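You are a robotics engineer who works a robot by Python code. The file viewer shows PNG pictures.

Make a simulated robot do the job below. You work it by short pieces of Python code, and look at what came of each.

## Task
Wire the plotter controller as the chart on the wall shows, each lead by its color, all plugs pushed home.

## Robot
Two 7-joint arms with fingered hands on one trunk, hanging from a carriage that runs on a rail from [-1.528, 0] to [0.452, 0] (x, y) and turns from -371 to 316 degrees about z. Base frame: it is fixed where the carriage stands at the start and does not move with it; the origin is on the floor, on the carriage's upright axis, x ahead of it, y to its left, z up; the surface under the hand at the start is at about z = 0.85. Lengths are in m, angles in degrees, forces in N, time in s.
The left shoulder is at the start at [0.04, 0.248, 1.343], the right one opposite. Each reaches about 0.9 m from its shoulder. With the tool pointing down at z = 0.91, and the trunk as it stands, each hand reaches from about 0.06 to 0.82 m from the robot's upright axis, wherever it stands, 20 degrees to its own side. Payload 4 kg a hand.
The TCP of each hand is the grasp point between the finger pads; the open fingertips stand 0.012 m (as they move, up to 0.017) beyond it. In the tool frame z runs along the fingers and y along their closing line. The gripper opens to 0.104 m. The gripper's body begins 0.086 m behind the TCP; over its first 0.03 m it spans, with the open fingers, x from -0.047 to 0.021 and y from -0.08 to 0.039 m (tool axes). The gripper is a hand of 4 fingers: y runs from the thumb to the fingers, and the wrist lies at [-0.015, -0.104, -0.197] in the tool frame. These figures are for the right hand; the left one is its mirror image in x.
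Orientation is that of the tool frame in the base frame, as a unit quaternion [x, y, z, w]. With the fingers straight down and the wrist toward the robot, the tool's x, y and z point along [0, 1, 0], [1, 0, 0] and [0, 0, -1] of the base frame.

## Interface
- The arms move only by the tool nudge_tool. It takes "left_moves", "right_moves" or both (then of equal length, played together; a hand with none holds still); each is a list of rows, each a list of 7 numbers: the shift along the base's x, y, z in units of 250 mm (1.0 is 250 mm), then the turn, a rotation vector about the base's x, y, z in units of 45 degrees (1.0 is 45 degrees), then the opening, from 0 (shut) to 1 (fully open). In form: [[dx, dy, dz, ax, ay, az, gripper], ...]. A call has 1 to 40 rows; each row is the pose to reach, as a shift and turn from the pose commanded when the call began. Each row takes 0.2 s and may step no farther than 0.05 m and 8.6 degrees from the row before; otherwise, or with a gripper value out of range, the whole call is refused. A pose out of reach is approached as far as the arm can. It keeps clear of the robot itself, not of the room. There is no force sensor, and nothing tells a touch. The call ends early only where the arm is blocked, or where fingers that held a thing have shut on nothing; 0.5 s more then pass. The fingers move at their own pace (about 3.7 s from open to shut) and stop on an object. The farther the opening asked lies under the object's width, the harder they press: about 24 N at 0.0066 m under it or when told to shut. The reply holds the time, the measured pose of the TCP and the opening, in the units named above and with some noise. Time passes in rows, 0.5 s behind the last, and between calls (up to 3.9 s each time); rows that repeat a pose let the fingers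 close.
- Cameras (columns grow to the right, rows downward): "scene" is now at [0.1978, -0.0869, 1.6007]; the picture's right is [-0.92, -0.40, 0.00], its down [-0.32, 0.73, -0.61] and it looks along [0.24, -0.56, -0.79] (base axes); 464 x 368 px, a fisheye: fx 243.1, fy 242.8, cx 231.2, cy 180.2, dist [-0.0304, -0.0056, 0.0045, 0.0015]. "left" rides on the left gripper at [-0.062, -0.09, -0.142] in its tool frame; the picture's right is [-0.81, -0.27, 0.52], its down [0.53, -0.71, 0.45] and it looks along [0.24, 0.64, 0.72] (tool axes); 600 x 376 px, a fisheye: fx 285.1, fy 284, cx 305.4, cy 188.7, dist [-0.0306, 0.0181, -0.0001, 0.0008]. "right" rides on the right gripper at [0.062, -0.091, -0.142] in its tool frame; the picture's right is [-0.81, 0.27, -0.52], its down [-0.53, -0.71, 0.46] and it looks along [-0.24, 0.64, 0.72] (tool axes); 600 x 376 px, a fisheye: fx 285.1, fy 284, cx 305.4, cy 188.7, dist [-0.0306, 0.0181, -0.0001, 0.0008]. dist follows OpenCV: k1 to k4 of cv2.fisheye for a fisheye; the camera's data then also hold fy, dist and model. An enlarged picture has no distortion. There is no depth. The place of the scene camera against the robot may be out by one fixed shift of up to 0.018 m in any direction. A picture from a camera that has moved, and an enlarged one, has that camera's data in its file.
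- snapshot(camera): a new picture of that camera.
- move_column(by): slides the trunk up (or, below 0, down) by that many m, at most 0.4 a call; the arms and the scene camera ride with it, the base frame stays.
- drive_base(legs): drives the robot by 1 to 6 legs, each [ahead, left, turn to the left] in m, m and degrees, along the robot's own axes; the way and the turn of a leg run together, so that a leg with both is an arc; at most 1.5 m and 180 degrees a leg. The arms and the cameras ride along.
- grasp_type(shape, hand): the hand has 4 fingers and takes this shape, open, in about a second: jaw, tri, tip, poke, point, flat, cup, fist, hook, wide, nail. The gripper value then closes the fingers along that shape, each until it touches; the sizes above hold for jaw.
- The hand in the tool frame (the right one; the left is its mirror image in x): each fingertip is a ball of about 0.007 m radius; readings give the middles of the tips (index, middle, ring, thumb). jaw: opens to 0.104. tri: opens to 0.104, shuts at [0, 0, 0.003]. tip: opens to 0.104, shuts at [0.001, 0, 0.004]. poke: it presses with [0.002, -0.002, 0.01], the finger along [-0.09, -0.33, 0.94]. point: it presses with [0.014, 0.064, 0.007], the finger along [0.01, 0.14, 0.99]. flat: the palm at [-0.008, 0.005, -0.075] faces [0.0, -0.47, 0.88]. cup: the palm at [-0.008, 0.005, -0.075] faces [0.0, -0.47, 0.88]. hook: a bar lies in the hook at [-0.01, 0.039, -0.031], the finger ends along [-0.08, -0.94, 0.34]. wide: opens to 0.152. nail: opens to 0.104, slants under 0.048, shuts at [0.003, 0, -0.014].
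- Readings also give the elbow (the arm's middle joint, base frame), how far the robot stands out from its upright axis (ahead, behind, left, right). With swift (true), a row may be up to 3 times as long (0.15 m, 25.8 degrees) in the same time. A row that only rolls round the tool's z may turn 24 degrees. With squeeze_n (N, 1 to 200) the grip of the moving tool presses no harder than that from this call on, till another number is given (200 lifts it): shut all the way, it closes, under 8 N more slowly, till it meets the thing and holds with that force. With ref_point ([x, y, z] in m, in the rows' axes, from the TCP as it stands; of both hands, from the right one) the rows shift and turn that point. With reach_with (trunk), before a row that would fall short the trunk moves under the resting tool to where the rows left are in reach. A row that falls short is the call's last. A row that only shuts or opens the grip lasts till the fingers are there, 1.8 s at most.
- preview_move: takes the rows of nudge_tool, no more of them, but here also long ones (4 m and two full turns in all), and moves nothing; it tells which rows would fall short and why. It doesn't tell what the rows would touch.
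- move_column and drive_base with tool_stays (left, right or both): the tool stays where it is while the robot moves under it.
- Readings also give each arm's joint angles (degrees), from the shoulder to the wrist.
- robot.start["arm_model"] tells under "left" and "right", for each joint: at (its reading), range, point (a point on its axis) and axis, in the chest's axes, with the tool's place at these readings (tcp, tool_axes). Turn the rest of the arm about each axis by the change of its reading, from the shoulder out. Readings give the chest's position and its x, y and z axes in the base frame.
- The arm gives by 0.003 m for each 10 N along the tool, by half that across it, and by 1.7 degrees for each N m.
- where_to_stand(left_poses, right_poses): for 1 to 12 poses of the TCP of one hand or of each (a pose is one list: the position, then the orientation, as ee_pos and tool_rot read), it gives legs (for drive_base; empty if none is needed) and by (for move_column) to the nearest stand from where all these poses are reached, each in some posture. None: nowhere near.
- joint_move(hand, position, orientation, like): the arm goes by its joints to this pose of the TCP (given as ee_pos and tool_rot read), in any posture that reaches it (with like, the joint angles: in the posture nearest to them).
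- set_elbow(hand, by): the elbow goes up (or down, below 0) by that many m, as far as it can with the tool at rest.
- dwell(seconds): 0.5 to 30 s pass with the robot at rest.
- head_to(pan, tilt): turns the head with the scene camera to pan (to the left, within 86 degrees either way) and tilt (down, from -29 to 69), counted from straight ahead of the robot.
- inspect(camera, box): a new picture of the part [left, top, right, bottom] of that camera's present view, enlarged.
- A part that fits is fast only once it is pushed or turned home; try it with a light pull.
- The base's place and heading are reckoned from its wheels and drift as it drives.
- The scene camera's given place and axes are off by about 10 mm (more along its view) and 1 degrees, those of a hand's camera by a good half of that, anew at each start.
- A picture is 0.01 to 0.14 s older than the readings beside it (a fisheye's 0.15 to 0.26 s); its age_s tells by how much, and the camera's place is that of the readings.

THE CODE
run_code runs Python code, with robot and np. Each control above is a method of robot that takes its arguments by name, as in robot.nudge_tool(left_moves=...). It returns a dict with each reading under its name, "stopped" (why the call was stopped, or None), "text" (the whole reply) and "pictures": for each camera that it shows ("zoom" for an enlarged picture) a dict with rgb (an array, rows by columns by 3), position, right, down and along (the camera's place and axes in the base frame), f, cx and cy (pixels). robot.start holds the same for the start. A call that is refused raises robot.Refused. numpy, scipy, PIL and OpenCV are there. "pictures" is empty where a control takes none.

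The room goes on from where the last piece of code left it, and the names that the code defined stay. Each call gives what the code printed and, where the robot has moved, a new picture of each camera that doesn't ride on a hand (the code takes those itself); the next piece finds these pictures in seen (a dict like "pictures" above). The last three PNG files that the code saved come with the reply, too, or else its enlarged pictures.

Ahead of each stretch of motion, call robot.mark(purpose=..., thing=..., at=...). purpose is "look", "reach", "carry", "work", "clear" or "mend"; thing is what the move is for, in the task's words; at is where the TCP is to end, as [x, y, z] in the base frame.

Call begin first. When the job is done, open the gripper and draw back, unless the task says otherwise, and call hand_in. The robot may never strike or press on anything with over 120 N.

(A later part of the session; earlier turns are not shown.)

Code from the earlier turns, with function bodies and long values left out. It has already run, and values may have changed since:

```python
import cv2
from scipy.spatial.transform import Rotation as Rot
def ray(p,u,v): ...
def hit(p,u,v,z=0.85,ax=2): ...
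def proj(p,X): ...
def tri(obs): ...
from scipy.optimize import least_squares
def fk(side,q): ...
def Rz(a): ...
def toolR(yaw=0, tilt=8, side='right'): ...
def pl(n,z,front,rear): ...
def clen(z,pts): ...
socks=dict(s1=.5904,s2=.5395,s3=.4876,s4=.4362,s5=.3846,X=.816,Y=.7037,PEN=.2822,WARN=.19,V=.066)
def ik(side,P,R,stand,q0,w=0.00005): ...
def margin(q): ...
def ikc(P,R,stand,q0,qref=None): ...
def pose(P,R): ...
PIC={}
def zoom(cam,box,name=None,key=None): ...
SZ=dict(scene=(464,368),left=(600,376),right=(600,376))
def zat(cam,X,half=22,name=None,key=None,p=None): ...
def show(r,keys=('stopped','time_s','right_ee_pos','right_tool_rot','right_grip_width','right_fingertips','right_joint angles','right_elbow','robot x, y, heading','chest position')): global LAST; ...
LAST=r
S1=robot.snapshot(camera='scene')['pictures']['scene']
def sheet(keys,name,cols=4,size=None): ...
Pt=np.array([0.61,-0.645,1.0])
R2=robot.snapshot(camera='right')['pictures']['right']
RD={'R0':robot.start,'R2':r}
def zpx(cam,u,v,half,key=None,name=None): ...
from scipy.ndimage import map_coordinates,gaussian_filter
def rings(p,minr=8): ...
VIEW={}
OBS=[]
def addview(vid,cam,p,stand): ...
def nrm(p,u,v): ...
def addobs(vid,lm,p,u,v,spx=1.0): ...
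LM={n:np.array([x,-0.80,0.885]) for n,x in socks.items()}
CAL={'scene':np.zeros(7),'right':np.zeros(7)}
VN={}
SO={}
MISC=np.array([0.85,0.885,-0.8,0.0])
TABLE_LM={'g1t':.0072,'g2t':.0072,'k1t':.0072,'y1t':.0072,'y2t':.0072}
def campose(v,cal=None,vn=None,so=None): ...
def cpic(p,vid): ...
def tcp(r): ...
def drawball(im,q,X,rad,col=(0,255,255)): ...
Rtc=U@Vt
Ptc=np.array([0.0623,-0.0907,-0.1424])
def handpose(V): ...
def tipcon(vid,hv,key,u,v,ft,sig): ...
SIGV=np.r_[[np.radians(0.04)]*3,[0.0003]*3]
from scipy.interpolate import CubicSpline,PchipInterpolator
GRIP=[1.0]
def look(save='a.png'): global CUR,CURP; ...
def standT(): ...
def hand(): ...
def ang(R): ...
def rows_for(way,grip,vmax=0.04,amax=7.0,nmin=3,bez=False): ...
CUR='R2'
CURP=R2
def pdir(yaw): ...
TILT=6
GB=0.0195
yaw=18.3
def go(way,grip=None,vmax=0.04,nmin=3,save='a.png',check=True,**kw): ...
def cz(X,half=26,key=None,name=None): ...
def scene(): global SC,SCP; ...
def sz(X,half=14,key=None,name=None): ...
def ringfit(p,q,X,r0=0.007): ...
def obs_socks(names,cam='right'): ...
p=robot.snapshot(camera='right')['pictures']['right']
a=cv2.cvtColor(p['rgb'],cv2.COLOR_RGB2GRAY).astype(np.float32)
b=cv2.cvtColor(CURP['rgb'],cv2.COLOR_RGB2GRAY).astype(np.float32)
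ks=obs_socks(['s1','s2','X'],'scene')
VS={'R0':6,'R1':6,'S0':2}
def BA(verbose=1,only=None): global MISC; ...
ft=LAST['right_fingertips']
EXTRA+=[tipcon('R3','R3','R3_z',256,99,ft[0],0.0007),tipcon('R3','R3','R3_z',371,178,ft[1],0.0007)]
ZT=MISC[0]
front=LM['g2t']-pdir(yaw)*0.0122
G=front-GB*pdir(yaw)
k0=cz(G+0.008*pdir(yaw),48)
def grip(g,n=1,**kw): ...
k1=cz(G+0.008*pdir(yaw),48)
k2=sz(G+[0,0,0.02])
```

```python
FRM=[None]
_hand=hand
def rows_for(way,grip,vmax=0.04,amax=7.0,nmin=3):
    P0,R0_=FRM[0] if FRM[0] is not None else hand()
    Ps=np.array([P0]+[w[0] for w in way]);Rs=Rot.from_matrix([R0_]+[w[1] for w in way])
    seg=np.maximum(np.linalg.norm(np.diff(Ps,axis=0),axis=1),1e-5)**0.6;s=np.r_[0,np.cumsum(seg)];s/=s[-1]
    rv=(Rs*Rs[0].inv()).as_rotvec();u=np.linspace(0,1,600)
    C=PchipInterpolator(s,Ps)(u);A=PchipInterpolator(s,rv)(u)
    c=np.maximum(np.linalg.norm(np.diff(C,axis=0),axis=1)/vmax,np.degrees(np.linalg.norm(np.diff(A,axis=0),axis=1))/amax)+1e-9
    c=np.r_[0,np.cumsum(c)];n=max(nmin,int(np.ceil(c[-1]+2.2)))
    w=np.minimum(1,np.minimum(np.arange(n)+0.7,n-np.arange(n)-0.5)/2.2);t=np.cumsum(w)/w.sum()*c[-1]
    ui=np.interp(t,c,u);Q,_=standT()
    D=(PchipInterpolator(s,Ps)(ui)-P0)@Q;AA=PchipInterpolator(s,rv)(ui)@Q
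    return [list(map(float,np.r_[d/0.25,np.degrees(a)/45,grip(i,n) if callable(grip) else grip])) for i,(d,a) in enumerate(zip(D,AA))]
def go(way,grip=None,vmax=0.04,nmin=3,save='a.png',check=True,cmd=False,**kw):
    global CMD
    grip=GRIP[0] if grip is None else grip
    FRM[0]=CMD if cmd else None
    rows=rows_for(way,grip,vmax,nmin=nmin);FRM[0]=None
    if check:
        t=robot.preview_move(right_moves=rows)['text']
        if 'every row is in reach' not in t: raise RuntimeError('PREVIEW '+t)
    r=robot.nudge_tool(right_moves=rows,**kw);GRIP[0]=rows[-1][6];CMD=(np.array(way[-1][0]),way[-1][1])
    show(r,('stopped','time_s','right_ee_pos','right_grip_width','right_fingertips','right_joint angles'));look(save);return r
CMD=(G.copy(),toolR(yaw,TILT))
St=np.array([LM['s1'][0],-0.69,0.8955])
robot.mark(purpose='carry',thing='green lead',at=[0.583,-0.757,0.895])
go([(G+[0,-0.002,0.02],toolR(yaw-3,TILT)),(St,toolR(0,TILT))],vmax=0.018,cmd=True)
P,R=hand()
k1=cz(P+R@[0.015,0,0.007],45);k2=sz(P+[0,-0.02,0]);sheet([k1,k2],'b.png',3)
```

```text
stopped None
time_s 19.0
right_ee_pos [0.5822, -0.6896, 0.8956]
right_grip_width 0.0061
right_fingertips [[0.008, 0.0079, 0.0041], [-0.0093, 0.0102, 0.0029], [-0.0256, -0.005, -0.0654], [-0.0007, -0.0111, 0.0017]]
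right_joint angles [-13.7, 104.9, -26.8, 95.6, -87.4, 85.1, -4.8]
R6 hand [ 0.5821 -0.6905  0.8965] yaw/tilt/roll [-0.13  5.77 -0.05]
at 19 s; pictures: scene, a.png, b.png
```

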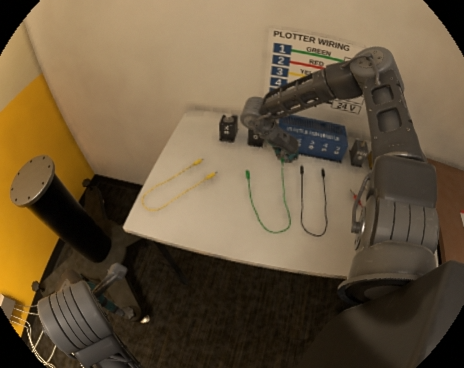

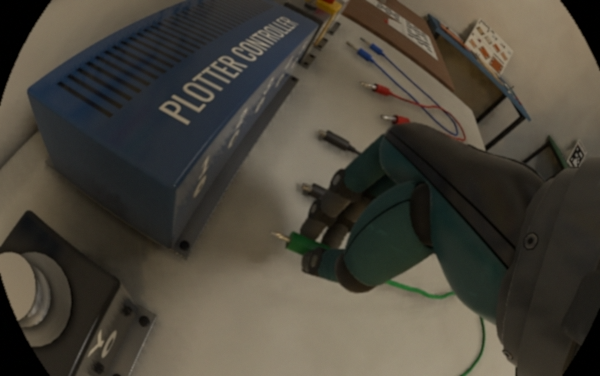

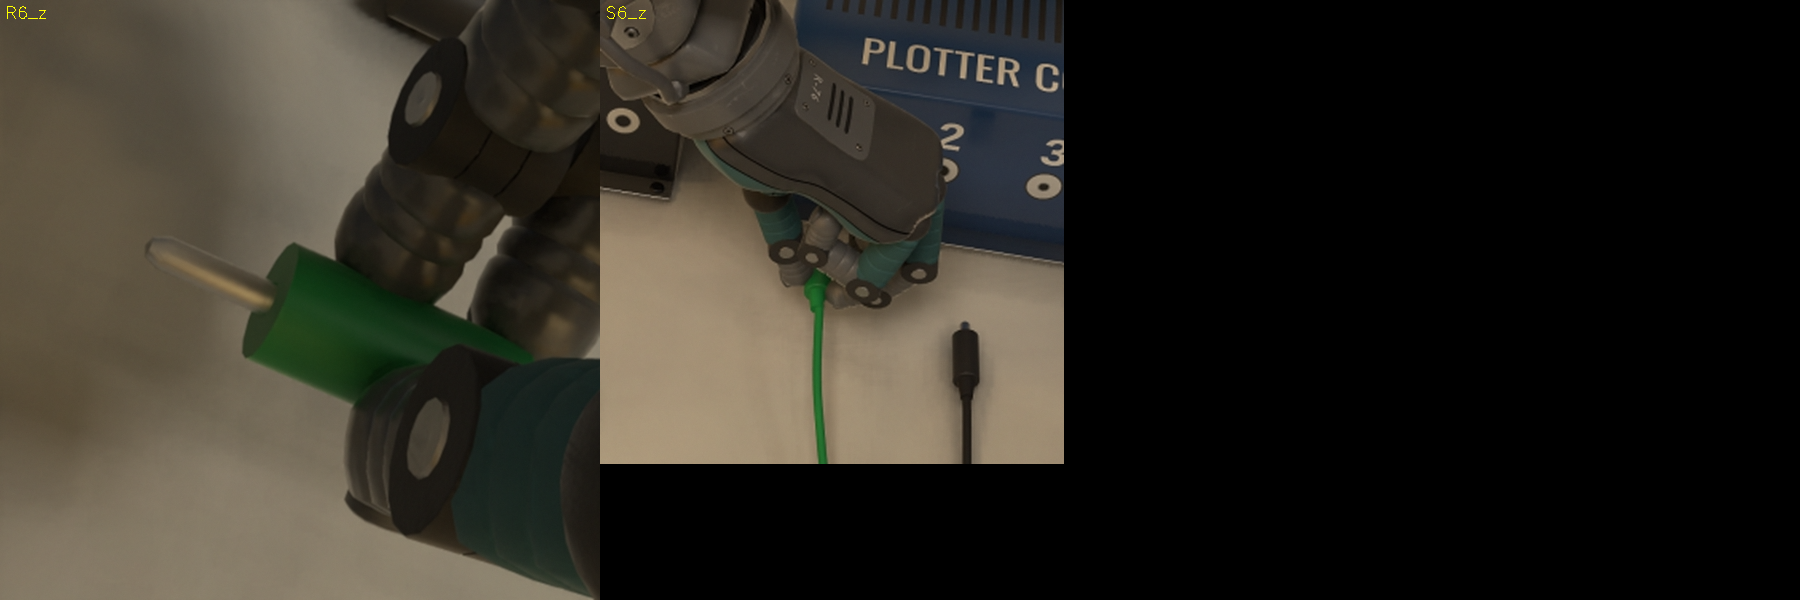

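```python
DIM={'g':[0.00625,0.00152,0.014],'k':[0.00625,0.0025,0.0096],'y':[0.00625,0.0016,0.016],'r':[0.0072,0.003,0.027],'b':[0.0072,0.003,0.022]}
def adir(yaw,pit):
    y,p=np.radians([yaw,pit]);return np.array([np.sin(y)*np.cos(p),-np.cos(y)*np.cos(p),np.sin(p)])
def pj(q,X):
    W=np.asarray(X)-q['position'];z=W@q['along'];return np.stack([q['cx']+q['f']*(W@q['right'])/z,q['cy']+q['f']*(W@q['down'])/z],-1)
def contour(q,x,dim,parts,smax=(0.026,0.026)):
    "sample points and tangents (3D) of the plug's outline"
    F=x[:3];a=adir(x[3],x[4]);Rb,rp,Lp=dim[:3];c=q['position']-F;cp=c-a*(c@a);D=np.linalg.norm(cp);e1=cp/D;e2=np.cross(a,e1);P=[];T=[];L=[]
    def line(r0,r1,s0,s1,n,lab,sides=(1,-1)):
        for sg in sides:
            for t in np.linspace(0,1,n):
                r=r0+(r1-r0)*t;ca=r/D;nn=e1*ca+sg*e2*np.sqrt(1-ca*ca)
                P.append(F+a*(s0+(s1-s0)*t)+r*nn);T.append((a*(s1-s0)+nn*(r1-r0))/abs(s1-s0));L.append(lab)
    def arc(r,s,angs,lab):
        for t in np.radians(angs): P.append(F+a*s+r*(e1*np.cos(t)+e2*np.sin(t)));T.append(-e1*np.sin(t)+e2*np.cos(t));L.append(lab)
    if 'b' in parts: line(Rb,Rb,-0.001,-smax[0],22,'b',(1,));line(Rb,Rb,-0.001,-smax[1],22,'b',(-1,))
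    if 'p' in parts: line(rp,rp,0.0025,Lp-max(0.0028,rp*1.3),14,'p')
    if 'f' in parts:
        arc(Rb,0,np.linspace(-75,75,24),'f');w=np.degrees(np.arcsin(rp/Rb))+8
        arc(Rb,0,np.r_[np.linspace(105,180-w,10),np.linspace(180+w,255,10)],'F')
    if 'r' in parts: line(0.0038,0.0028,-0.0315,-0.037,8,'r')
    if 'e' in parts: arc(Rb-0.0003,-0.0278,np.r_[np.linspace(110,135,5),np.linspace(225,250,5)],'e');line(Rb,Rb,-0.023,-0.0265,4,'e')
    return np.array(P),np.array(T),np.array(L)
def edges(lab,uv,nn,w):
    t=np.arange(-w-2,w+2.01,0.25);S=uv[:,None,:]+t[None,:,None]*nn[:,None,:]
    I=np.stack([map_coordinates(lab[...,c],[S[...,1],S[...,0]],order=1,mode='nearest') for c in range(3)],-1)
    Gm=np.linalg.norm(np.gradient(gaussian_filter(I,(0,3,0)),axis=1),axis=2)*4;Gm[:,:8]=0;Gm[:,-8:]=0
    i=Gm.argmax(1);k=np.arange(len(i));a,b,c=Gm[k,i-1],Gm[k,i],Gm[k,i+1];ok=(a>0)&(c>0)
    return t[i]+np.where(ok,0.125*(a-c)/np.minimum(a-2*b+c,-1e-9),0),b*ok
def fitplug(views,x0,dim,fix=None,freeR=False,ws=(14,8,4,3),gmin=0.35,pr=True):
    "views: (key, parts, smax, weight)"
    Q=[cpic(PIC[v[0]],v[0].split('_')[0]) for v in views]
    LAB=[cv2.GaussianBlur(cv2.cvtColor(PIC[v[0]]['rgb'].astype(np.float32)/255,cv2.COLOR_RGB2Lab),(0,0),0.8)*np.array([1,0.6,0.6],np.float32) for v in views]
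    x=np.r_[x0,dim[0],dim[1]].astype(float)
    for w in ws:
        M=[]
        for q,lab,v in zip(Q,LAB,views):
            P,T,L=contour(q,x,[x[5],x[6],dim[2]],v[1],v[2]);uv=pj(q,P);tt=pj(q,P+T*1e-4)-uv;tt/=np.linalg.norm(tt,axis=1)[:,None];nn=np.c_[-tt[:,1],tt[:,0]]
            o,g=edges(lab,uv,nn,w if v[0][0]=='R' else max(2,w/3));M.append((uv+o[:,None]*nn,nn,(g>gmin)*v[3],L))
        def f(x):
            r=[((pj(q,contour(q,x,[x[5],x[6],dim[2]],v[1],v[2])[0])-m[0])*m[1]).sum(1)*m[2] for q,m,v in zip(Q,M,views)]
            r=np.concatenate(r);sc=max(0.6,w/6);r=np.sign(r)*sc*np.sqrt(np.log1p((r/sc)**2))
            return np.r_[r,(x[5]-dim[0])/(0.002 if freeR else 1e-6),(x[6]-dim[1])/0.0002,(x[:5]-x0)/[.01,.01,.01,15,15],fix(x) if fix else []]
        s=least_squares(f,x,x_scale=[1e-3]*3+[1,1,1e-4,1e-4]);x=s.x
    sd=np.sqrt(np.diag(np.linalg.inv(s.jac.T@s.jac)))
    ims=[]
    for q,m,v in zip(Q,M,views):
        im=np.clip(q['rgb']*1.5,0,255).astype(np.uint8);k=1
        uv=pj(q,contour(q,x,[x[5],x[6],dim[2]],v[1],v[2])[0]);tip=pj(q,x[:3]+adir(x[3],x[4])*dim[2]);e=np.abs(((uv-m[0])*m[1]).sum(1))
        if v[0][0]=='S':
            c=np.clip(np.round(uv.mean(0)).astype(int)-75,0,314);im=cv2.resize(im[c[1]:c[1]+150,c[0]:c[0]+150],None,fx=4,fy=4,interpolation=cv2.INTER_CUBIC);uv=(uv-c+.5)*4-.5;tip=(tip-c+.5)*4-.5
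        for p_,ee,ok in zip(uv,e,m[2]): cv2.circle(im,tuple(np.round(p_*8).astype(int)),10,(0,255,255) if ee<1.2 and ok else (255,0,255),-1,cv2.LINE_AA,3)
        cv2.circle(im,tuple(np.round(tip*8).astype(int)),20,(255,255,0),-1,cv2.LINE_AA,3);ims.append(im)
    if pr: print('F',x[:3],'yaw,pitch',x[3:5].round(2),'R',(x[5:]*1000).round(3),'sd',(sd[:3]*1000).round(2),sd[3:5].round(2),'cost',round(s.cost,1))
    return x,ims
f0=np.r_[LM['g2t']-pdir(18.3)*0.0122,18.3,0]
x,i1=fitplug([('R2_g2','bpfr',(.026,.026),1),('R4_z','bpf',(.026,.026),1)],f0,DIM['g'],freeR=True)
x,i2=fitplug([('R4_z','bpf',(.026,.026),1)],f0,DIM['g'],freeR=True,fix=lambda x:[(x[2]-0.8541)/1e-5])
x,i2=fitplug([('R3_z','bpf',(.02,.02),1)],f0,DIM['g'],freeR=True,fix=lambda x:[(x[2]-0.8541)/1e-5])
x,i2=fitplug([('R2_g2','bpf',(.026,.026),1)],f0,DIM['g'],freeR=True,fix=lambda x:[(x[2]-0.8541)/1e-5])
P,R=hand();q=cpic(PIC['R6_z'],'R6');F0=hit(q,270,299,P[2]-0.006)
x,i3=fitplug([('R6_z','bpf',(.012,.012),1)],np.r_[F0,0,3],DIM['g'])
sheet(i1+i3,'a.png',3)
```

```text
F [ 0.6224 -0.6575  0.8611] yaw,pitch [17.58 -0.25] R [6.152 1.742] sd [0.05 0.02 0.09] [0.1 0.2] cost 15.9
F [ 0.6179 -0.6573  0.8541] yaw,pitch [17.68 -0.13] R [6.42  0.935] sd [0.04 0.02 0.01] [0.15 0.21] cost 9.8
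F [ 0.6201 -0.657   0.8541] yaw,pitch [13.42 -7.74] R [6.292 1.85 ] sd [0.03 0.04 0.01] [0.24 0.4 ] cost 15.8
F [ 0.6201 -0.6574  0.8541] yaw,pitch [15.69 -6.04] R [6.285 1.781] sd [0.02 0.04 0.01] [0.16 0.4 ] cost 14.5
F [ 0.5818 -0.7084  0.8861] yaw,pitch [0.63 1.01] R [6.25  0.903] sd [0.47 0.19 0.79] [0.24 0.37] cost 28.9
at 19 s; pictures: a.png
```

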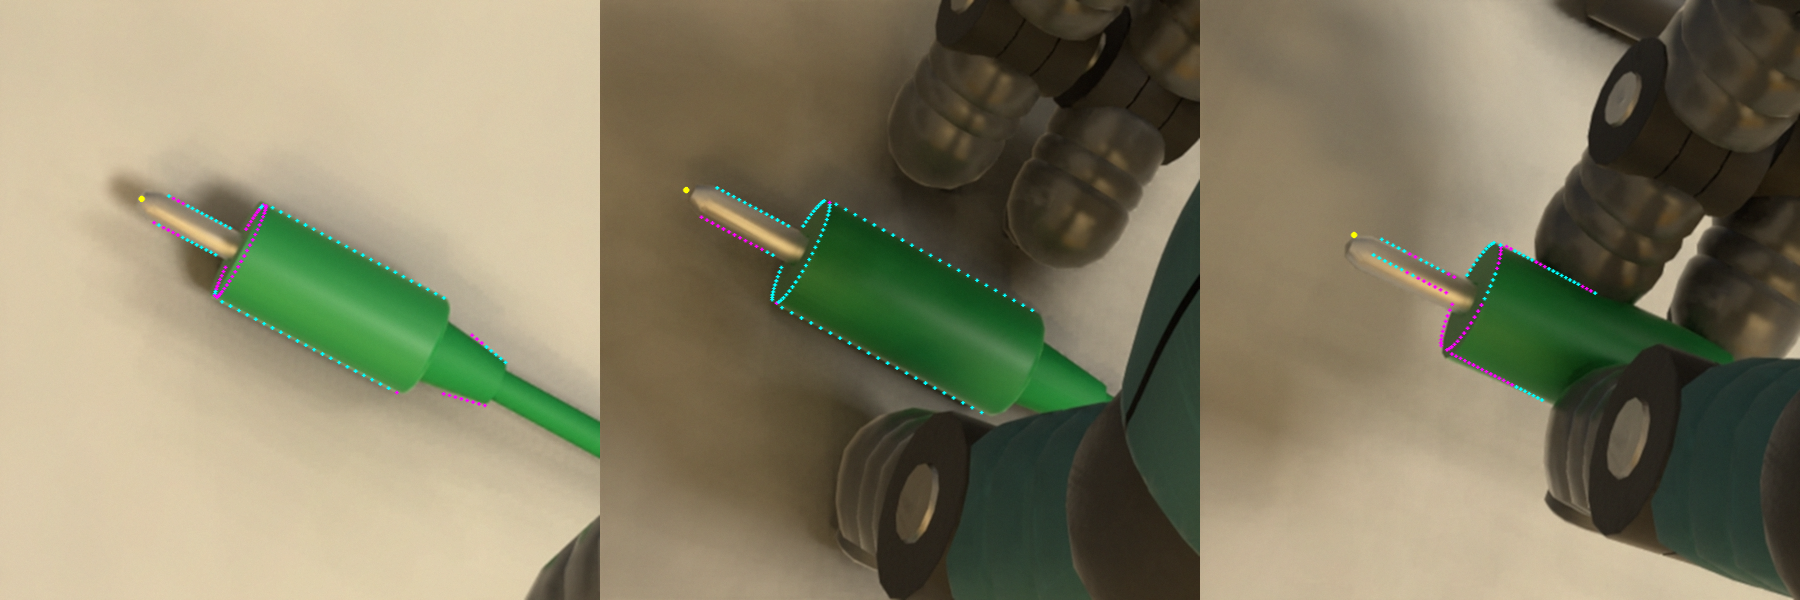

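```python
ks=obs_socks(['s1','s2','s3','s4','Y'])
sheet(ks,'b.png',3,400)
k=cz(F0+[0,-0.002,0],30,'p');print(PIC[k]['f'])
def crop(k,c,h,s=4,gain=1.5,grid=20):
    im=PIC[k]['rgb'];x0=int(np.clip(c[0]-h,0,im.shape[1]-2*h));y0=int(np.clip(c[1]-h,0,im.shape[0]-2*h))
    o=cv2.resize(np.clip(im[y0:y0+2*h,x0:x0+2*h]*gain,0,255).astype(np.uint8),None,fx=s,fy=s,interpolation=cv2.INTER_CUBIC)
    for u in range(-(-x0//grid)*grid,x0+2*h,grid): X=int((u-x0+.5)*s);cv2.line(o,(X,0),(X,8),(255,255,0));cv2.putText(o,str(u),(X-12,22),0,0.4,(255,255,0))
    for v in range(-(-y0//grid)*grid,y0+2*h,grid): Y=int((v-y0+.5)*s);cv2.line(o,(0,Y),(8,Y),(255,255,0));cv2.putText(o,str(v),(10,Y+4),0,0.4,(255,255,0))
    return o
sheet([crop(k,(300,300),200,2),crop('S6_z',(218,295),50,8,grid=10)],'a.png',2)
```

```text
R6_s1 off mm [-1.58  0.    2.4 ] px [ 15.  -30.2] r 8.23 inl 0.88
R6_s2 off mm [-1.43  0.    2.26] px [ 12.6 -24.9] r 8.37 inl 0.75
R6_s3 off mm [-1.23  0.    2.54] px [ 11.7 -23.4] r 8.29 inl 0.71
R6_s4 off mm [-1.08  0.    2.37] px [ 10.  -19.8] r 8.25 inl 0.6
R6_Y off mm [-1.58  0.    2.23] px [ 10.5 -24.1] r 8.49 inl 1.0
2238.3
at 19 s; pictures: b.png, a.png
```

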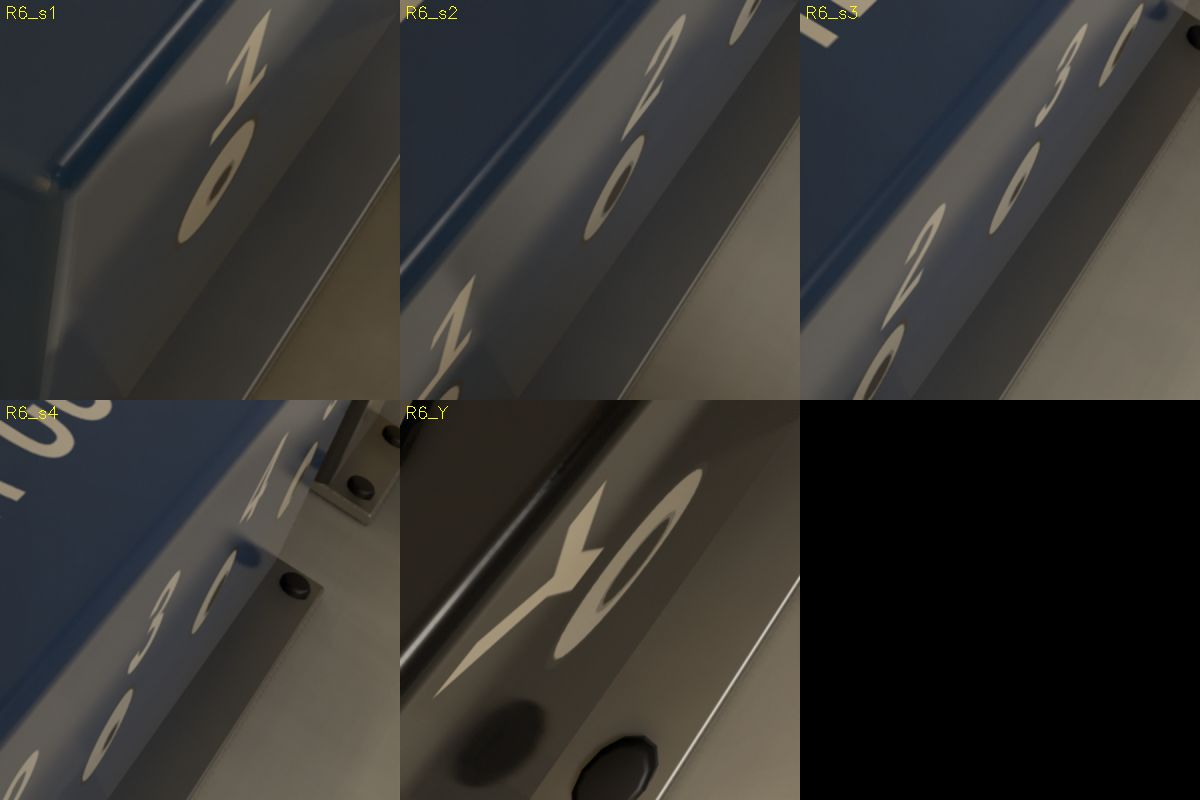

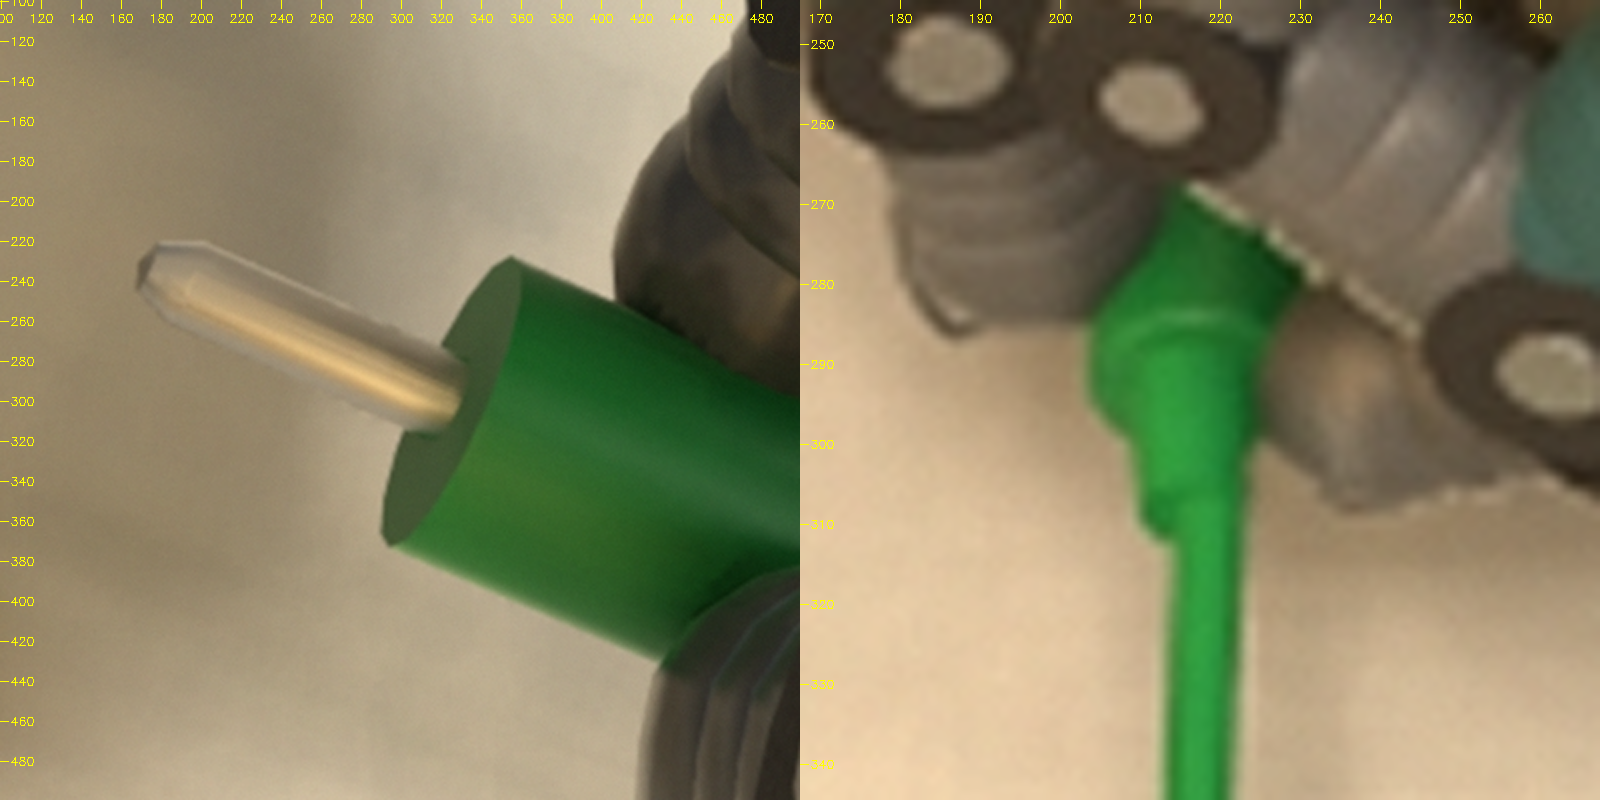

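```python
obs_socks(['s3','s4'],'scene')
BA(1)
def contour(q,x,dim,parts,smax=(0.026,0.026)):
    F=x[:3];a=adir(x[3],x[4]);Rb,rp,Lp=dim[:3];c=q['position']-F;cp=c-a*(c@a);D=np.linalg.norm(cp);e1=cp/D;e2=np.cross(a,e1);P=[];T=[];L=[]
    def line(r0,r1,s0,s1,n,lab,sides=(1,-1)):
        for sg in sides:
            t=np.linspace(0,1,n)[:,None];r=r0+(r1-r0)*t;ca=r/D;nn=e1*ca+sg*e2*np.sqrt(1-ca*ca)
            P.append(F+a*(s0+(s1-s0)*t)+r*nn);T.append((a*(s1-s0)+nn*(r1-r0))/abs(s1-s0));L.extend([lab]*n)
    def arc(r,s,angs,lab):
        t=np.radians(angs)[:,None];P.append(F+a*s+r*(e1*np.cos(t)+e2*np.sin(t)));T.append(-e1*np.sin(t)+e2*np.cos(t));L.extend([lab]*len(t))
    if 'b' in parts:
        for sm,sg in zip(smax,(1,-1)): line(Rb,Rb,-0.001,-sm,max(4,int(sm*1500)),'b',(sg,))
    if 'f' in parts:
        arc(Rb,0,np.linspace(-75,75,24),'f');w=np.degrees(np.arcsin(rp/Rb))+8
        arc(Rb,0,np.r_[np.linspace(105,180-w,10),np.linspace(180+w,255,10)],'F')
    if 'a' in parts: arc(Rb,0,np.linspace(-75,75,24),'f')
    if 'r' in parts: line(REL[0],REL[1],-0.032,-0.037,6,'r')
    if 'e' in parts: arc(Rb-0.0002,-0.0277,np.r_[np.linspace(100,130,4),np.linspace(230,260,4)],'e');line(Rb,Rb,-0.0245,-0.027,3,'e')
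    return np.concatenate(P),np.concatenate(T),np.array(L)
REL=[0.0037,0.00285]
def fitplug(views,x0,dim,pts=(),fix=None,freeR=False,freeL=False,ws=(8,4,3),gmin=0.3,pr=True,black=False):
    "views: (key, parts, smax, weight); pts: (key, s along axis or 'tip', u, v, sigma px)"
    cp=lambda k:cpic(PIC[k],k.split('_')[0])
    Q=[cp(v[0]) for v in views];QP=[cp(p[0]) for p in pts];LAB=[];CH=[]
    for v in views:
        ycc=cv2.cvtColor(PIC[v[0]]['rgb'].astype(np.float32)/255,cv2.COLOR_RGB2YCrCb)*100;ycc=cv2.GaussianBlur(ycc,(0,0),0.7)
        LAB.append(ycc);CH.append(ycc*np.array([1 if black else 0,1.5,1.5],np.float32))
    x=np.r_[x0,dim[0],dim[2]].astype(float)
    for w in ws:
        M=[]
        for q,lab,ch,v in zip(Q,LAB,CH,views):
            P,T,L=contour(q,x,[x[5],dim[1],x[6]],v[1],v[2]);uv=pj(q,P);tt=pj(q,P+T*1e-4)-uv;tt/=np.linalg.norm(tt,axis=1)[:,None];nn=np.c_[-tt[:,1],tt[:,0]]
            ww=w if v[0][0]=='R' else max(2,w/2);o,g=edges(ch,uv,nn,ww);o2,g2=edges(lab,uv,nn,ww);o=np.where(L=='f',o2,o);g=np.where(L=='f',g2,g)
            M.append((uv+o[:,None]*nn,nn,(g>gmin)*v[3],L))
        def f(x):
            r=[((pj(q,contour(q,x,[x[5],dim[1],x[6]],v[1],v[2])[0])-m[0])*m[1]).sum(1)*m[2] for q,m,v in zip(Q,M,views)]
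            r=np.concatenate(r);sc=max(0.8,w/4);r=np.sign(r)*sc*np.sqrt(np.log1p((r/sc)**2));a=adir(x[3],x[4])
            rp=[(pj(q,x[:3]+a*(x[6] if p[1]=='tip' else p[1]))-p[2:4])/p[4] for q,p in zip(QP,pts)]
            return np.concatenate([r,[(x[5]-dim[0])/(0.002 if freeR else 1.5e-5),(x[6]-dim[2])/(0.005 if freeL else 1e-4)],(x[:5]-x0)/[.01,.01,.01,15,15],fix(x) if fix else []]+rp)
        s=least_squares(f,x,x_scale=[1e-3]*3+[1,1,1e-4,1e-4]);x=s.x
    sd=np.sqrt(np.diag(np.linalg.inv(s.jac.T@s.jac)));ims=[]
    for q,m,v in zip(Q,M,views):
        im=np.clip(q['rgb']*(2.2 if black else 1.5),0,255).astype(np.uint8);a=adir(x[3],x[4])
        uv=pj(q,contour(q,x,[x[5],dim[1],x[6]],v[1],v[2])[0]);tip=pj(q,[x[:3]+a*s_ for s_ in(x[6],0,-0.028,-0.038)]);e=np.abs(((uv-m[0])*m[1]).sum(1))
        if v[0][0]=='S':
            c=np.clip(np.round(tip.mean(0)).astype(int)-50,0,364);im=cv2.resize(im[c[1]:c[1]+100,c[0]:c[0]+100],None,fx=6,fy=6,interpolation=cv2.INTER_CUBIC);uv=(uv-c+.5)*6-.5;tip=(tip-c+.5)*6-.5
        for p_,ee,ok in zip(uv,e,m[2]): cv2.circle(im,tuple(np.round(p_*8).astype(int)),10,(0,255,255) if ee<1.2 and ok else (255,0,255),-1,cv2.LINE_AA,3)
        for t in tip: cv2.circle(im,tuple(np.round(t*8).astype(int)),16,(255,255,0),-1,cv2.LINE_AA,3)
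        ims.append(im)
    if pr: print('F',x[:3],'yaw,pitch',x[3:5].round(2),'R,L',(x[5:]*1000).round(3),'tip',x[:3]+adir(x[3],x[4])*x[6],'sd',(sd[:3]*1000).round(2),sd[3:5].round(2),'cost',round(s.cost,1))
    return x,ims
DIM['g']=[0.00625,0.00175,0.014]
for k,sm in(('R2_g2',.026),('R3_z',.02),('R4_z',.026)):
    f1=f0.copy();f1[0]=0.6179 if k=='R4_z' else 0.6201
    x,i1=fitplug([(k,'bf',(sm,sm),1)],f1,DIM['g'],freeR=True,fix=lambda x:[(x[2]-MISC[0]-0.00625)/1e-5])
q=cpic(PIC['R6_p'],'R6');F0=hit(q,324.5,299.5,P[2]-0.008)
x,i2=fitplug([('R6_p','bf',(.012,.012),1)],np.r_[F0,0,3],DIM['g'],[('R6_p','tip',172.5,233.5,1)],freeL=True)
x,i3=fitplug([('R6_p','bf',(.012,.012),1),('S6_z','re',None,2)],x[:5],DIM['g'],[('R6_p','tip',172.5,233.5,1)],freeL=True)
sheet(i1+i3,'a.png',3);print(LM['s1'],VN['R6'])
```

```text
S6_s3 off mm [ 0.08  0.   -0.15] px [-0.2  0.2] r 8.19 inl 0.97
S6_s4 off mm [ 0.02  0.   -0.19] px [-0.2  0.3] r 8.22 inl 0.96
chi2 66.5 n 310 120
scene [-0.4161 -0.1152  0.6275] [-0.007   0.0124 -0.0018 -0.0032]
right [0.0347 0.1445 0.3736] [-0.0073 -0.0036 -0.0056 -0.0003]
stands {0: array([-0.0024,  0.0033, -0.0003])}
table,sockz,y,slope [ 0.8485  0.8886 -0.7754 -0.0096] [0.001  0.0009 0.0007 0.0045]
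F [ 0.6193 -0.6574  0.8547] yaw,pitch [15.46 -5.9 ] R,L [ 6.232 14.   ] tip [ 0.623  -0.6708  0.8533] sd [0.03 0.03 0.01] [0.16 0.38] cost 15.6
F [ 0.6197 -0.6579  0.8547] yaw,pitch [17.28  0.37] R,L [ 6.273 14.   ] tip [ 0.6238 -0.6713  0.8548] sd [0.03 0.02 0.01] [0.16 0.23] cost 2.2
F [ 0.6181 -0.657   0.8547] yaw,pitch [17.42  0.25] R,L [ 6.324 14.   ] tip [ 0.6223 -0.6704  0.8548] sd [0.03 0.02 0.01] [0.14 0.2 ] cost 6.1
F [ 0.5856 -0.7089  0.8893] yaw,pitch [ 3.   -0.84] R,L [ 6.25  13.659] tip [ 0.5863 -0.7225  0.8891] sd [0.32 0.14 0.56] [0.14 0.18] cost 3.9
F [ 0.5852 -0.7087  0.8885] yaw,pitch [ 2.98 -0.73] R,L [ 6.26  13.727] tip [ 0.5859 -0.7224  0.8884] sd [0.11 0.05 0.19] [0.13 0.17] cost 9.8
[ 0.5816 -0.7764  0.8885] [ 0.0002 -0.0011  0.0002  0.0007  0.0001 -0.001 ]
at 19 s; pictures: a.png
```

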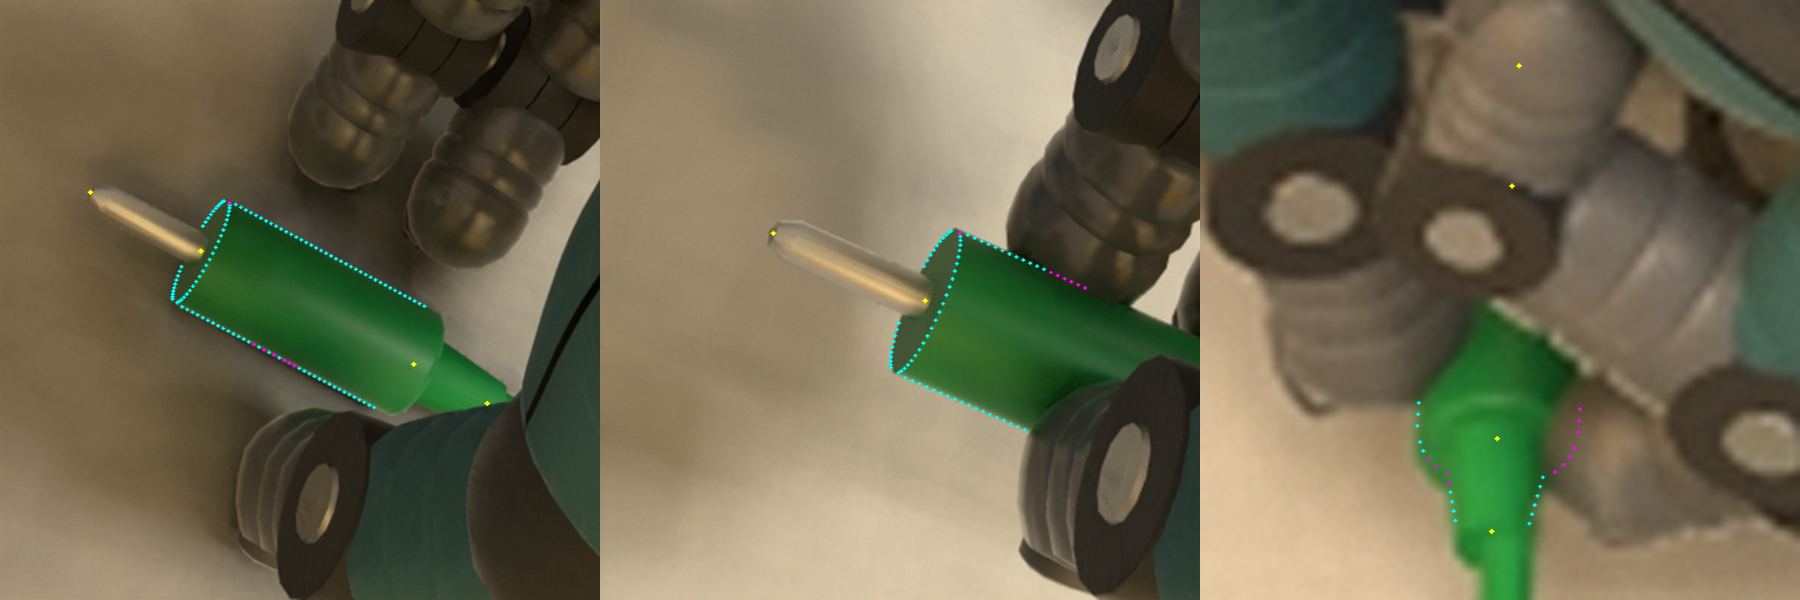

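```python
RAW={v:(VIEW[v]['pos'].copy(),VIEW[v]['R'].copy()) for v in VIEW if v[0]=='R'}
def rawhand(v):
    R=RAW[v][1]@Rtc.T;return RAW[v][0]-R@Ptc,R
# true commanded poses so far
C={}
C['R2']=(Pt.copy(),toolR(20,6))
def step(c,frm,to): return (c[0]+to[0]-frm[0],to[1]@frm[1].T@c[1])
G_a=np.array([0.6196,-0.6574,0])-GB*pdir(18.3);G_a[2]=0.880
C['R3']=step(C['R2'],rawhand('R2'),(G_a,toolR(18.3,6)))
c4=step(C['R3'],rawhand('R3'),(G,toolR(18.3,6)))
C['R6']=step(c4,(G,toolR(18.3,6)),(St,toolR(0,6)))
def fuse(v,free=True):
    src=[rawhand(v),tcp(RD[v])]+([C[v]] if free else []);w=np.array([1,1,2.][:len(src)]);w/=w.sum()
    P=sum(a*s[0] for a,s in zip(w,src));R=Rot.from_matrix([s[1] for s in src]).mean(w).as_matrix()
    VIEW[v]['pos']=P+R@Ptc;VIEW[v]['R']=R@Rtc;VS[v]=1 if free else 2
for v in C:
    print(v,C[v][0],ang(C[v][1]),'| pic',((rawhand(v)[0]-C[v][0])*1000).round(1),ang(rawhand(v)[1]),'| read',((tcp(RD[v])[0]-C[v][0])*1000).round(1),ang(tcp(RD[v])[1]));fuse(v)
for v in('R4','R5'): fuse(v,False)
f2=RD['R2']['right_fingertips'];f3=RD['R3']['right_fingertips']
EXTRA[:]=[tipcon('R2','R2','R2_ix',254,293,f2[0],0.001),tipcon('R2','R2','R2_ix',395,387,f2[1],0.001),tipcon('R2','R2','R2_th',315,262,f2[3],0.0015),
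          tipcon('S2','R2','S2_hand',393,290,f2[1],0.0012),tipcon('S2','R2','S2_hand',102,293,f2[3],0.0015),tipcon('S2','R2','S2_hand',267,232,f2[2],0.002),
          tipcon('R3','R3','R3_z',256,99,f3[0],0.0007),tipcon('R3','R3','R3_z',371,178,f3[1],0.0007)]
SIGV=np.r_[[np.radians(0.12)]*3,[0.0005]*3];VS.update(R0=3,R1=3,S0=0.6)
for v in VIEW:
    if v[0]=='S' and v!='S0': VS[v]=0.08
addobs('R3','g2t',PIC['R3_z'],*pj(cpic(PIC['R3_z'],'R3'),np.array([0.6197,-0.6579,0.8547])+0.0122*adir(17.28,0.37)),2)
BA(2)
```

```text
R2 [ 0.61  -0.645  1.   ] [20.  6.  0.] | pic [ 1.9 -0.1  0.8] [20.03  5.92 -0.16] | read [-0.8  1.   0.6] [20.13  5.88 -0.19]
R3 [ 0.6116 -0.6388  0.8792] [18.27  6.08  0.16] | pic [ 1.6 -0.3  0.3] [18.48  6.2  -0.06] | read [-1.2 -0.2 -0.7] [18.41  6.17 -0.07]
R6 [ 0.5816 -0.6897  0.8952] [-0.21  5.88  0.22] | pic [ 0.5 -0.8  1.3] [-0.13  5.77 -0.05] | read [0.6 0.1 0.4] [-0.24  5.92  0.07]
Traceback (most recent call last):
  File "code29", line 18, in <module>
    for v in('R4','R5'): fuse(v,False)
                         ~~~~^^^^^^^^^
  File "code29", line 13, in fuse
    src=[rawhand(v),tcp(RD[v])]+([C[v]] if free else []);w=np.array([1,1,2.][:len(src)]);w/=w.sum()
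                                                                                         ^^^^^^^^^^
numpy._core._exceptions._UFuncOutputCastingError: Cannot cast ufunc 'divide' output from dtype('float64') to dtype('int64') with casting rule 'same_kind'
at 19 s; pictures: none, as the robot has not moved
```

```python
def fuse(v,free=True):
    src=[rawhand(v),tcp(RD[v])]+([C[v]] if free else []);w=np.array([1.,1.,2.][:len(src)]);w/=w.sum()
    P=sum(a*s[0] for a,s in zip(w,src));R=Rot.from_matrix([s[1] for s in src]).mean(w).as_matrix()
    VIEW[v]['pos']=P+R@Ptc;VIEW[v]['R']=R@Rtc;VS[v]=1 if free else 2
for v in('R4','R5'): fuse(v,False)
f2=RD['R2']['right_fingertips'];f3=RD['R3']['right_fingertips']
EXTRA[:]=[tipcon('R2','R2','R2_ix',254,293,f2[0],0.001),tipcon('R2','R2','R2_ix',395,387,f2[1],0.001),tipcon('R2','R2','R2_th',315,262,f2[3],0.0015),
          tipcon('S2','R2','S2_hand',393,290,f2[1],0.0012),tipcon('S2','R2','S2_hand',102,293,f2[3],0.0015),tipcon('S2','R2','S2_hand',267,232,f2[2],0.002),
          tipcon('R3','R3','R3_z',256,99,f3[0],0.0007),tipcon('R3','R3','R3_z',371,178,f3[1],0.0007)]
SIGV=np.r_[[np.radians(0.12)]*3,[0.0005]*3];VS.update(R0=3,R1=3,S0=0.6)
for v in VIEW:
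    if v[0]=='S' and v!='S0': VS[v]=0.08
BA(2)
x,i1=fitplug([('R3_z','bf',(.02,.02),1)],np.r_[LM['g2t']-pdir(17.3)*0.0122,17.3,0],DIM['g'],freeR=True,fix=lambda x:[(x[2]-MISC[0]-0.00625)/1e-5])
q=cpic(PIC['R6_p'],'R6');F0=hit(q,324.5,299.5,0.889)
x,i2=fitplug([('R6_p','bf',(.012,.012),1)],np.r_[F0,3,0],DIM['g'],[('R6_p','tip',172.5,233.5,1)],freeL=True)
x,i3=fitplug([('R6_p','bf',(.012,.012),1),('S6_z','re',None,2)],x[:5],DIM['g'],[('R6_p','tip',172.5,233.5,1)],freeL=True)
sheet(i1+i3,'a.png',3);print(LM['s1'],VN['R6'])
```

```text
chi2 27.8 n 310 120
scene [-0.228  -0.2981  0.3223] [-0.0028  0.0155  0.0005 -0.0009]
right [ 0.1026 -0.14    0.0588] [-0.0066 -0.0035 -0.0055 -0.0011]
stands {0: array([-0.0005,  0.0018, -0.0004])}
table,sockz,y,slope [ 0.8493  0.8893 -0.7753 -0.0034] [0.0011 0.001  0.0009 0.005 ]
PEN [ 0.2803 -0.7746  0.8893] [0.0017 0.0017 0.0011]
V [ 0.0692 -0.7739  0.8893] [0.0024 0.0027 0.0011]
WARN [ 0.1898 -0.7743  0.8893] [0.002  0.0021 0.0011]
X [ 0.8035 -0.7765  0.8892] [0.0012 0.0014 0.0011]
Y [ 0.6927 -0.776   0.8893] [0.001  0.0009 0.001 ]
g1t [ 0.6989 -0.6446  0.8555] [0.0008 0.0008 0.0011]
g2t [ 0.6223 -0.6687  0.8555] [0.0007 0.0006 0.0011]
k1t [ 0.5085 -0.7042  0.8555] [0.001  0.0009 0.0011]
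s1 [ 0.582  -0.7757  0.8892] [0.001  0.0007 0.001 ]
s2 [ 0.5317 -0.7755  0.8892] [0.001  0.0008 0.001 ]
s3 [ 0.4814 -0.7753  0.8893] [0.0011 0.0009 0.001 ]
s4 [ 0.4311 -0.7751  0.8893] [0.0012 0.001  0.001 ]
s5 [ 0.3808 -0.775   0.8893] [0.0014 0.0012 0.001 ]
y1t [ 0.8584 -0.6567  0.8555] [0.0015 0.0016 0.0012]
y2t [ 0.7956 -0.6068  0.8555] [0.0012 0.0012 0.0012]
R0 [0.1 0.1 0.3 0.3 0.5] [-0.13  0.02 -0.11] [-0.5  0.   0.6]
R1 [0.1 0.1 0.  0.3] [-0.13 -0.08  0.08] [0.2 0.2 0.7]
R2 [0.2 1.  0.1 0.1 0.6 0.4 0.3 0.1 0.6 0.7] [0.06 0.03 0.01] [ 0.   0.  -0.4]
R3 [0.7 0.3 0.4 0.3 0.5 0.6 1.4] [-0.14  0.02 -0.03] [-0.2 -0.1  0.9]
R6 [0.5 0.6 0.6 0.2 0.4] [ 0.02 -0.07  0.02] [ 0.2  0.  -0.7]
S0 [0.1 0.  0.1 0.1 0.1 0.2 0.1 0.  0.1 0.  0.3 0.5 0.5 0.7] [ 0.   -0.01  0.01] [ 0.  0. -0.]
S1 [0.2 0.1 0.  0.1 0.1 0.1 0.2 0.  0.1 0.4 0.6 0.4 0.6] [ 0. -0.  0.] [ 0.  0. -0.]
S3 [0.  0.1 0.1] [ 0. -0.  0.] [0. 0. 0.]
S6 [0.3 0.2] [-0.  0. -0.] [-0. -0.  0.]
F [ 0.6189 -0.657   0.8555] yaw,pitch [13.19 -7.73] R,L [ 6.179 14.   ] tip [ 0.6221 -0.6705  0.8537] sd [0.04 0.03 0.01] [0.24 0.35] cost 15.6
F [ 0.585  -0.7084  0.8888] yaw,pitch [ 3.34 -0.74] R,L [ 6.25  13.659] tip [ 0.5858 -0.722   0.8886] sd [0.32 0.13 0.56] [0.14 0.18] cost 3.8
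F [ 0.5851 -0.7084  0.8889] yaw,pitch [ 3.27 -0.72] R,L [ 6.248 13.652] tip [ 0.5858 -0.722   0.8887] sd [0.11 0.05 0.19] [0.13 0.17] cost 8.5
[ 0.582  -0.7757  0.8892] [ 0.0004 -0.0012  0.0004  0.0002  0.     -0.0007]
at 19 s; pictures: a.png
```

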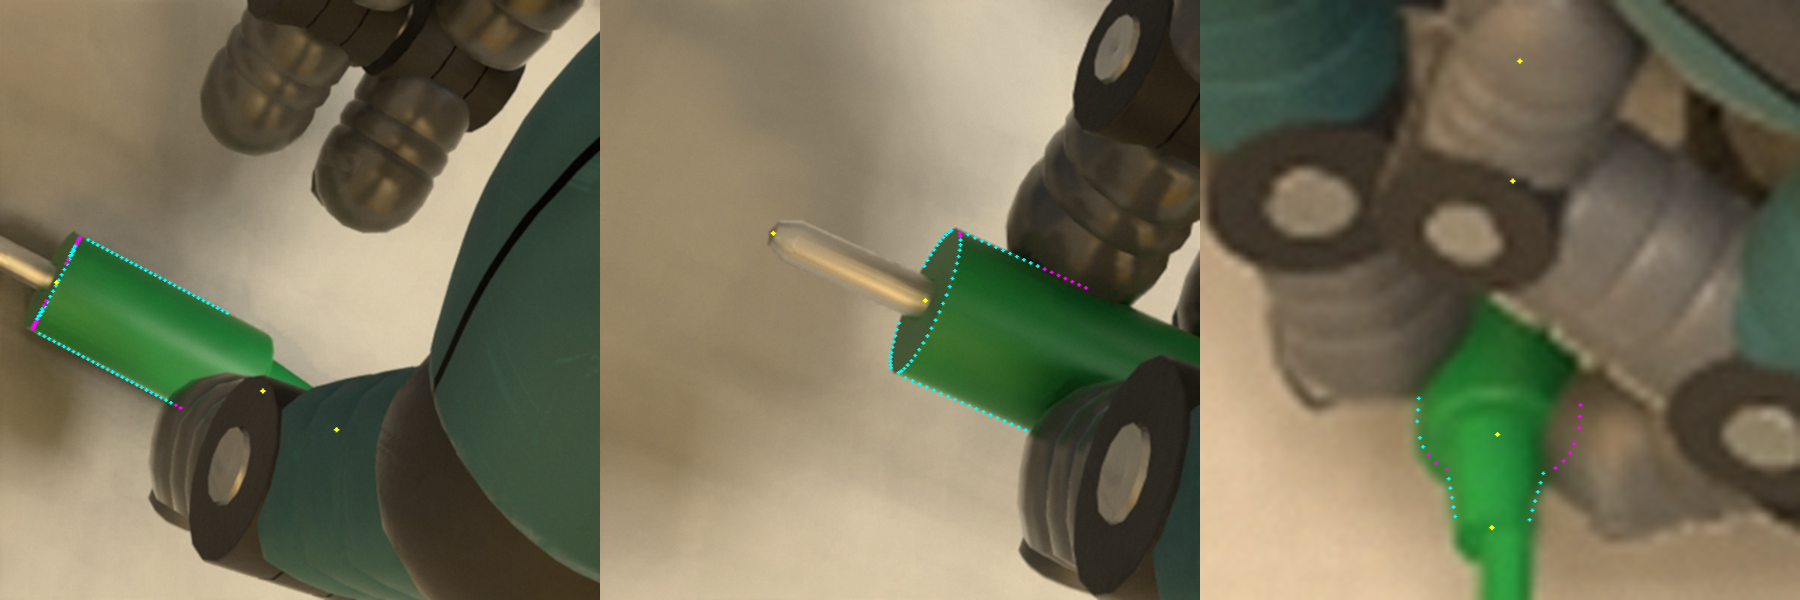

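```python
import time
PATCH={}
def ortho(k,X,ax,half,res):
    q=cpic(PIC[k],k.split('_')[0]);n=int(round(half/res));t=np.arange(-n,n+1)*res
    W=X+t[None,:,None]*ax[0]+t[:,None,None]*ax[1];uv=pj(q,W).astype(np.float32)
    g=q['rgb'].astype(np.float32).min(2);sc=np.linalg.norm(uv[n,n+1]-uv[n,n]);g=cv2.GaussianBlur(g,(0,0),max(0.5,sc*0.5))
    o=cv2.remap(g,uv[...,0],uv[...,1],cv2.INTER_LINEAR,borderMode=cv2.BORDER_REPLICATE)
    return cv2.GaussianBlur(o,(0,0),1.2)-cv2.GaussianBlur(o,(0,0),12)
def viewzoom(cam,X,half,key):
    vid,p=(CUR,CURP) if cam=='right' else (SC,SCP);q=cpic(p,vid);d=X-q['position']
    if d@q['along']<0.35*np.linalg.norm(d): return None
    u,v=proj(q,X);W,H=SZ[cam];h=max(12,half/np.linalg.norm(d)*p['f']*1.1)
    if not(h*0.6<u<W-h*0.6 and h*0.6<v<H-h*0.6): return None
    k=vid+'_'+key;zpx(cam,u,v,h,k);return k
TOP=(np.array([-1.,0,0]),np.array([0,1.,0]));WALL=(np.array([-1.,0,0]),np.array([0,0,-1.]))
def newpatch(n,X,ax,half,cam='right',k=None):
    X=np.array(X,float);k=k or viewzoom(cam,X,half*1.3,n)
    if k is None: print(n,'not in view');return
    res=half/50;PATCH[n]=dict(ax=ax,half=half,res=res,k=k,uv=pj(cpic(PIC[k],k.split('_')[0]),X));LM[n]=X;addobs(k.split('_')[0],n,k,*PATCH[n]['uv'],0.7);reref(n)
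def reref(n):
    p=PATCH[n];q=cpic(PIC[p['k']],p['k'].split('_')[0]);a=2 if p['ax'] is TOP else 1
    p['ref']=ortho(p['k'],hit(q,*p['uv'],LM[n][a],a),p['ax'],p['half'],p['res'])
def obspatch(n,cam='right',k=None,m=1.5,thr=0.8):
    p=PATCH[n];k=k or viewzoom(cam,LM[n],p['half']*m,n)
    if k is None or k.split('_')[0]==p['k'].split('_')[0]: return None
    o=ortho(k,LM[n],p['ax'],p['half']*m,p['res']);c=cv2.matchTemplate(o,p['ref'],cv2.TM_CCOEFF_NORMED);j,i=np.unravel_index(c.argmax(),c.shape)
    if c.max()<thr or min(i,j)==0 or max(i,j)==len(c)-1: return (n,round(float(c.max()),2))
    sp=lambda a,b,cc:0.5*(a-cc)/(a-2*b+cc);h=(len(c)-1)/2
    off=((i+sp(*c[j,i-1:i+2])-h)*p['ax'][0]+(j+sp(*c[j-1:j+2,i])-h)*p['ax'][1])*p['res']
    addobs(k.split('_')[0],n,k,*pj(cpic(PIC[k],k.split('_')[0]),LM[n]+off),0.7);return (n,round(float(c.max()),2),(off*1000).round(1).tolist())
qs=cpic(PIC['S1_s1'],'S1');print('top corner',hit(qs,130*464/300,101*464/300,-0.7757,1))
q2=cpic(R2,'R2');print('chart',tri([(cpic(S1,'S1'),278,93),(q2,80,38)]), hit(cpic(S1,'S1'),188,111,0.849))
t0=time.time()
for i,xx in enumerate([0.575,0.54,0.50,0.46,0.42,0.39]): newpatch('t%d'%i,[xx,-0.80,0.9335],TOP,0.014)
for i,xx in enumerate([0.59,0.375]): newpatch('v%d'%i,[xx,-0.826,0.9335],TOP,0.012)
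for n in PATCH: print(obspatch(n,k='S1_s2' if LM[n][0]>0.49 else 'S1_s4'),obspatch(n,k='S0_s2' if LM[n][0]>0.49 else 'S0_s4'))
print(time.time()-t0)
sheet([cv2.cvtColor(np.clip(128+2*p['ref'],0,255).astype(np.uint8),cv2.COLOR_GRAY2RGB) for p in PATCH.values()],'a.png',8)
```

```text
top corner [ 0.615  -0.7757  0.9347]
chart (array([ 0.6366, -0.9606,  0.9826]), [0.0006, 0.0006]) [ 1.0261 -0.9311  0.849 ]
('t0', 0.97, [1.2, -0.8, -0.0]) ('t0', 0.96, [1.8, -0.6, -0.0])
('t1', 0.95, [1.5, -0.8, -0.0]) ('t1', 0.94, [2.1, -0.6, -0.0])
('t2', 0.96, [1.9, -0.8, -0.0]) ('t2', 0.95, [2.5, -0.6, -0.0])
('t3', 0.96, [2.3, -0.7, -0.0]) ('t3', 0.95, [2.9, -0.5, -0.0])
('t4', 0.97, [2.8, -0.7, -0.0]) ('t4', 0.96, [3.4, -0.6, -0.0])
('t5', 0.97, [3.1, -0.7, -0.0]) ('t5', 0.96, [3.7, -0.6, -0.0])
('v0', 0.87, [1.1, -1.2, -0.0]) ('v0', 0.83, [1.6, -0.5, -0.0])
('v1', 0.87, [3.5, -1.4, -0.0]) ('v1', 0.85, [4.1, -1.6, -0.0])
7.760767936706543
at 19 s; pictures: a.png
```

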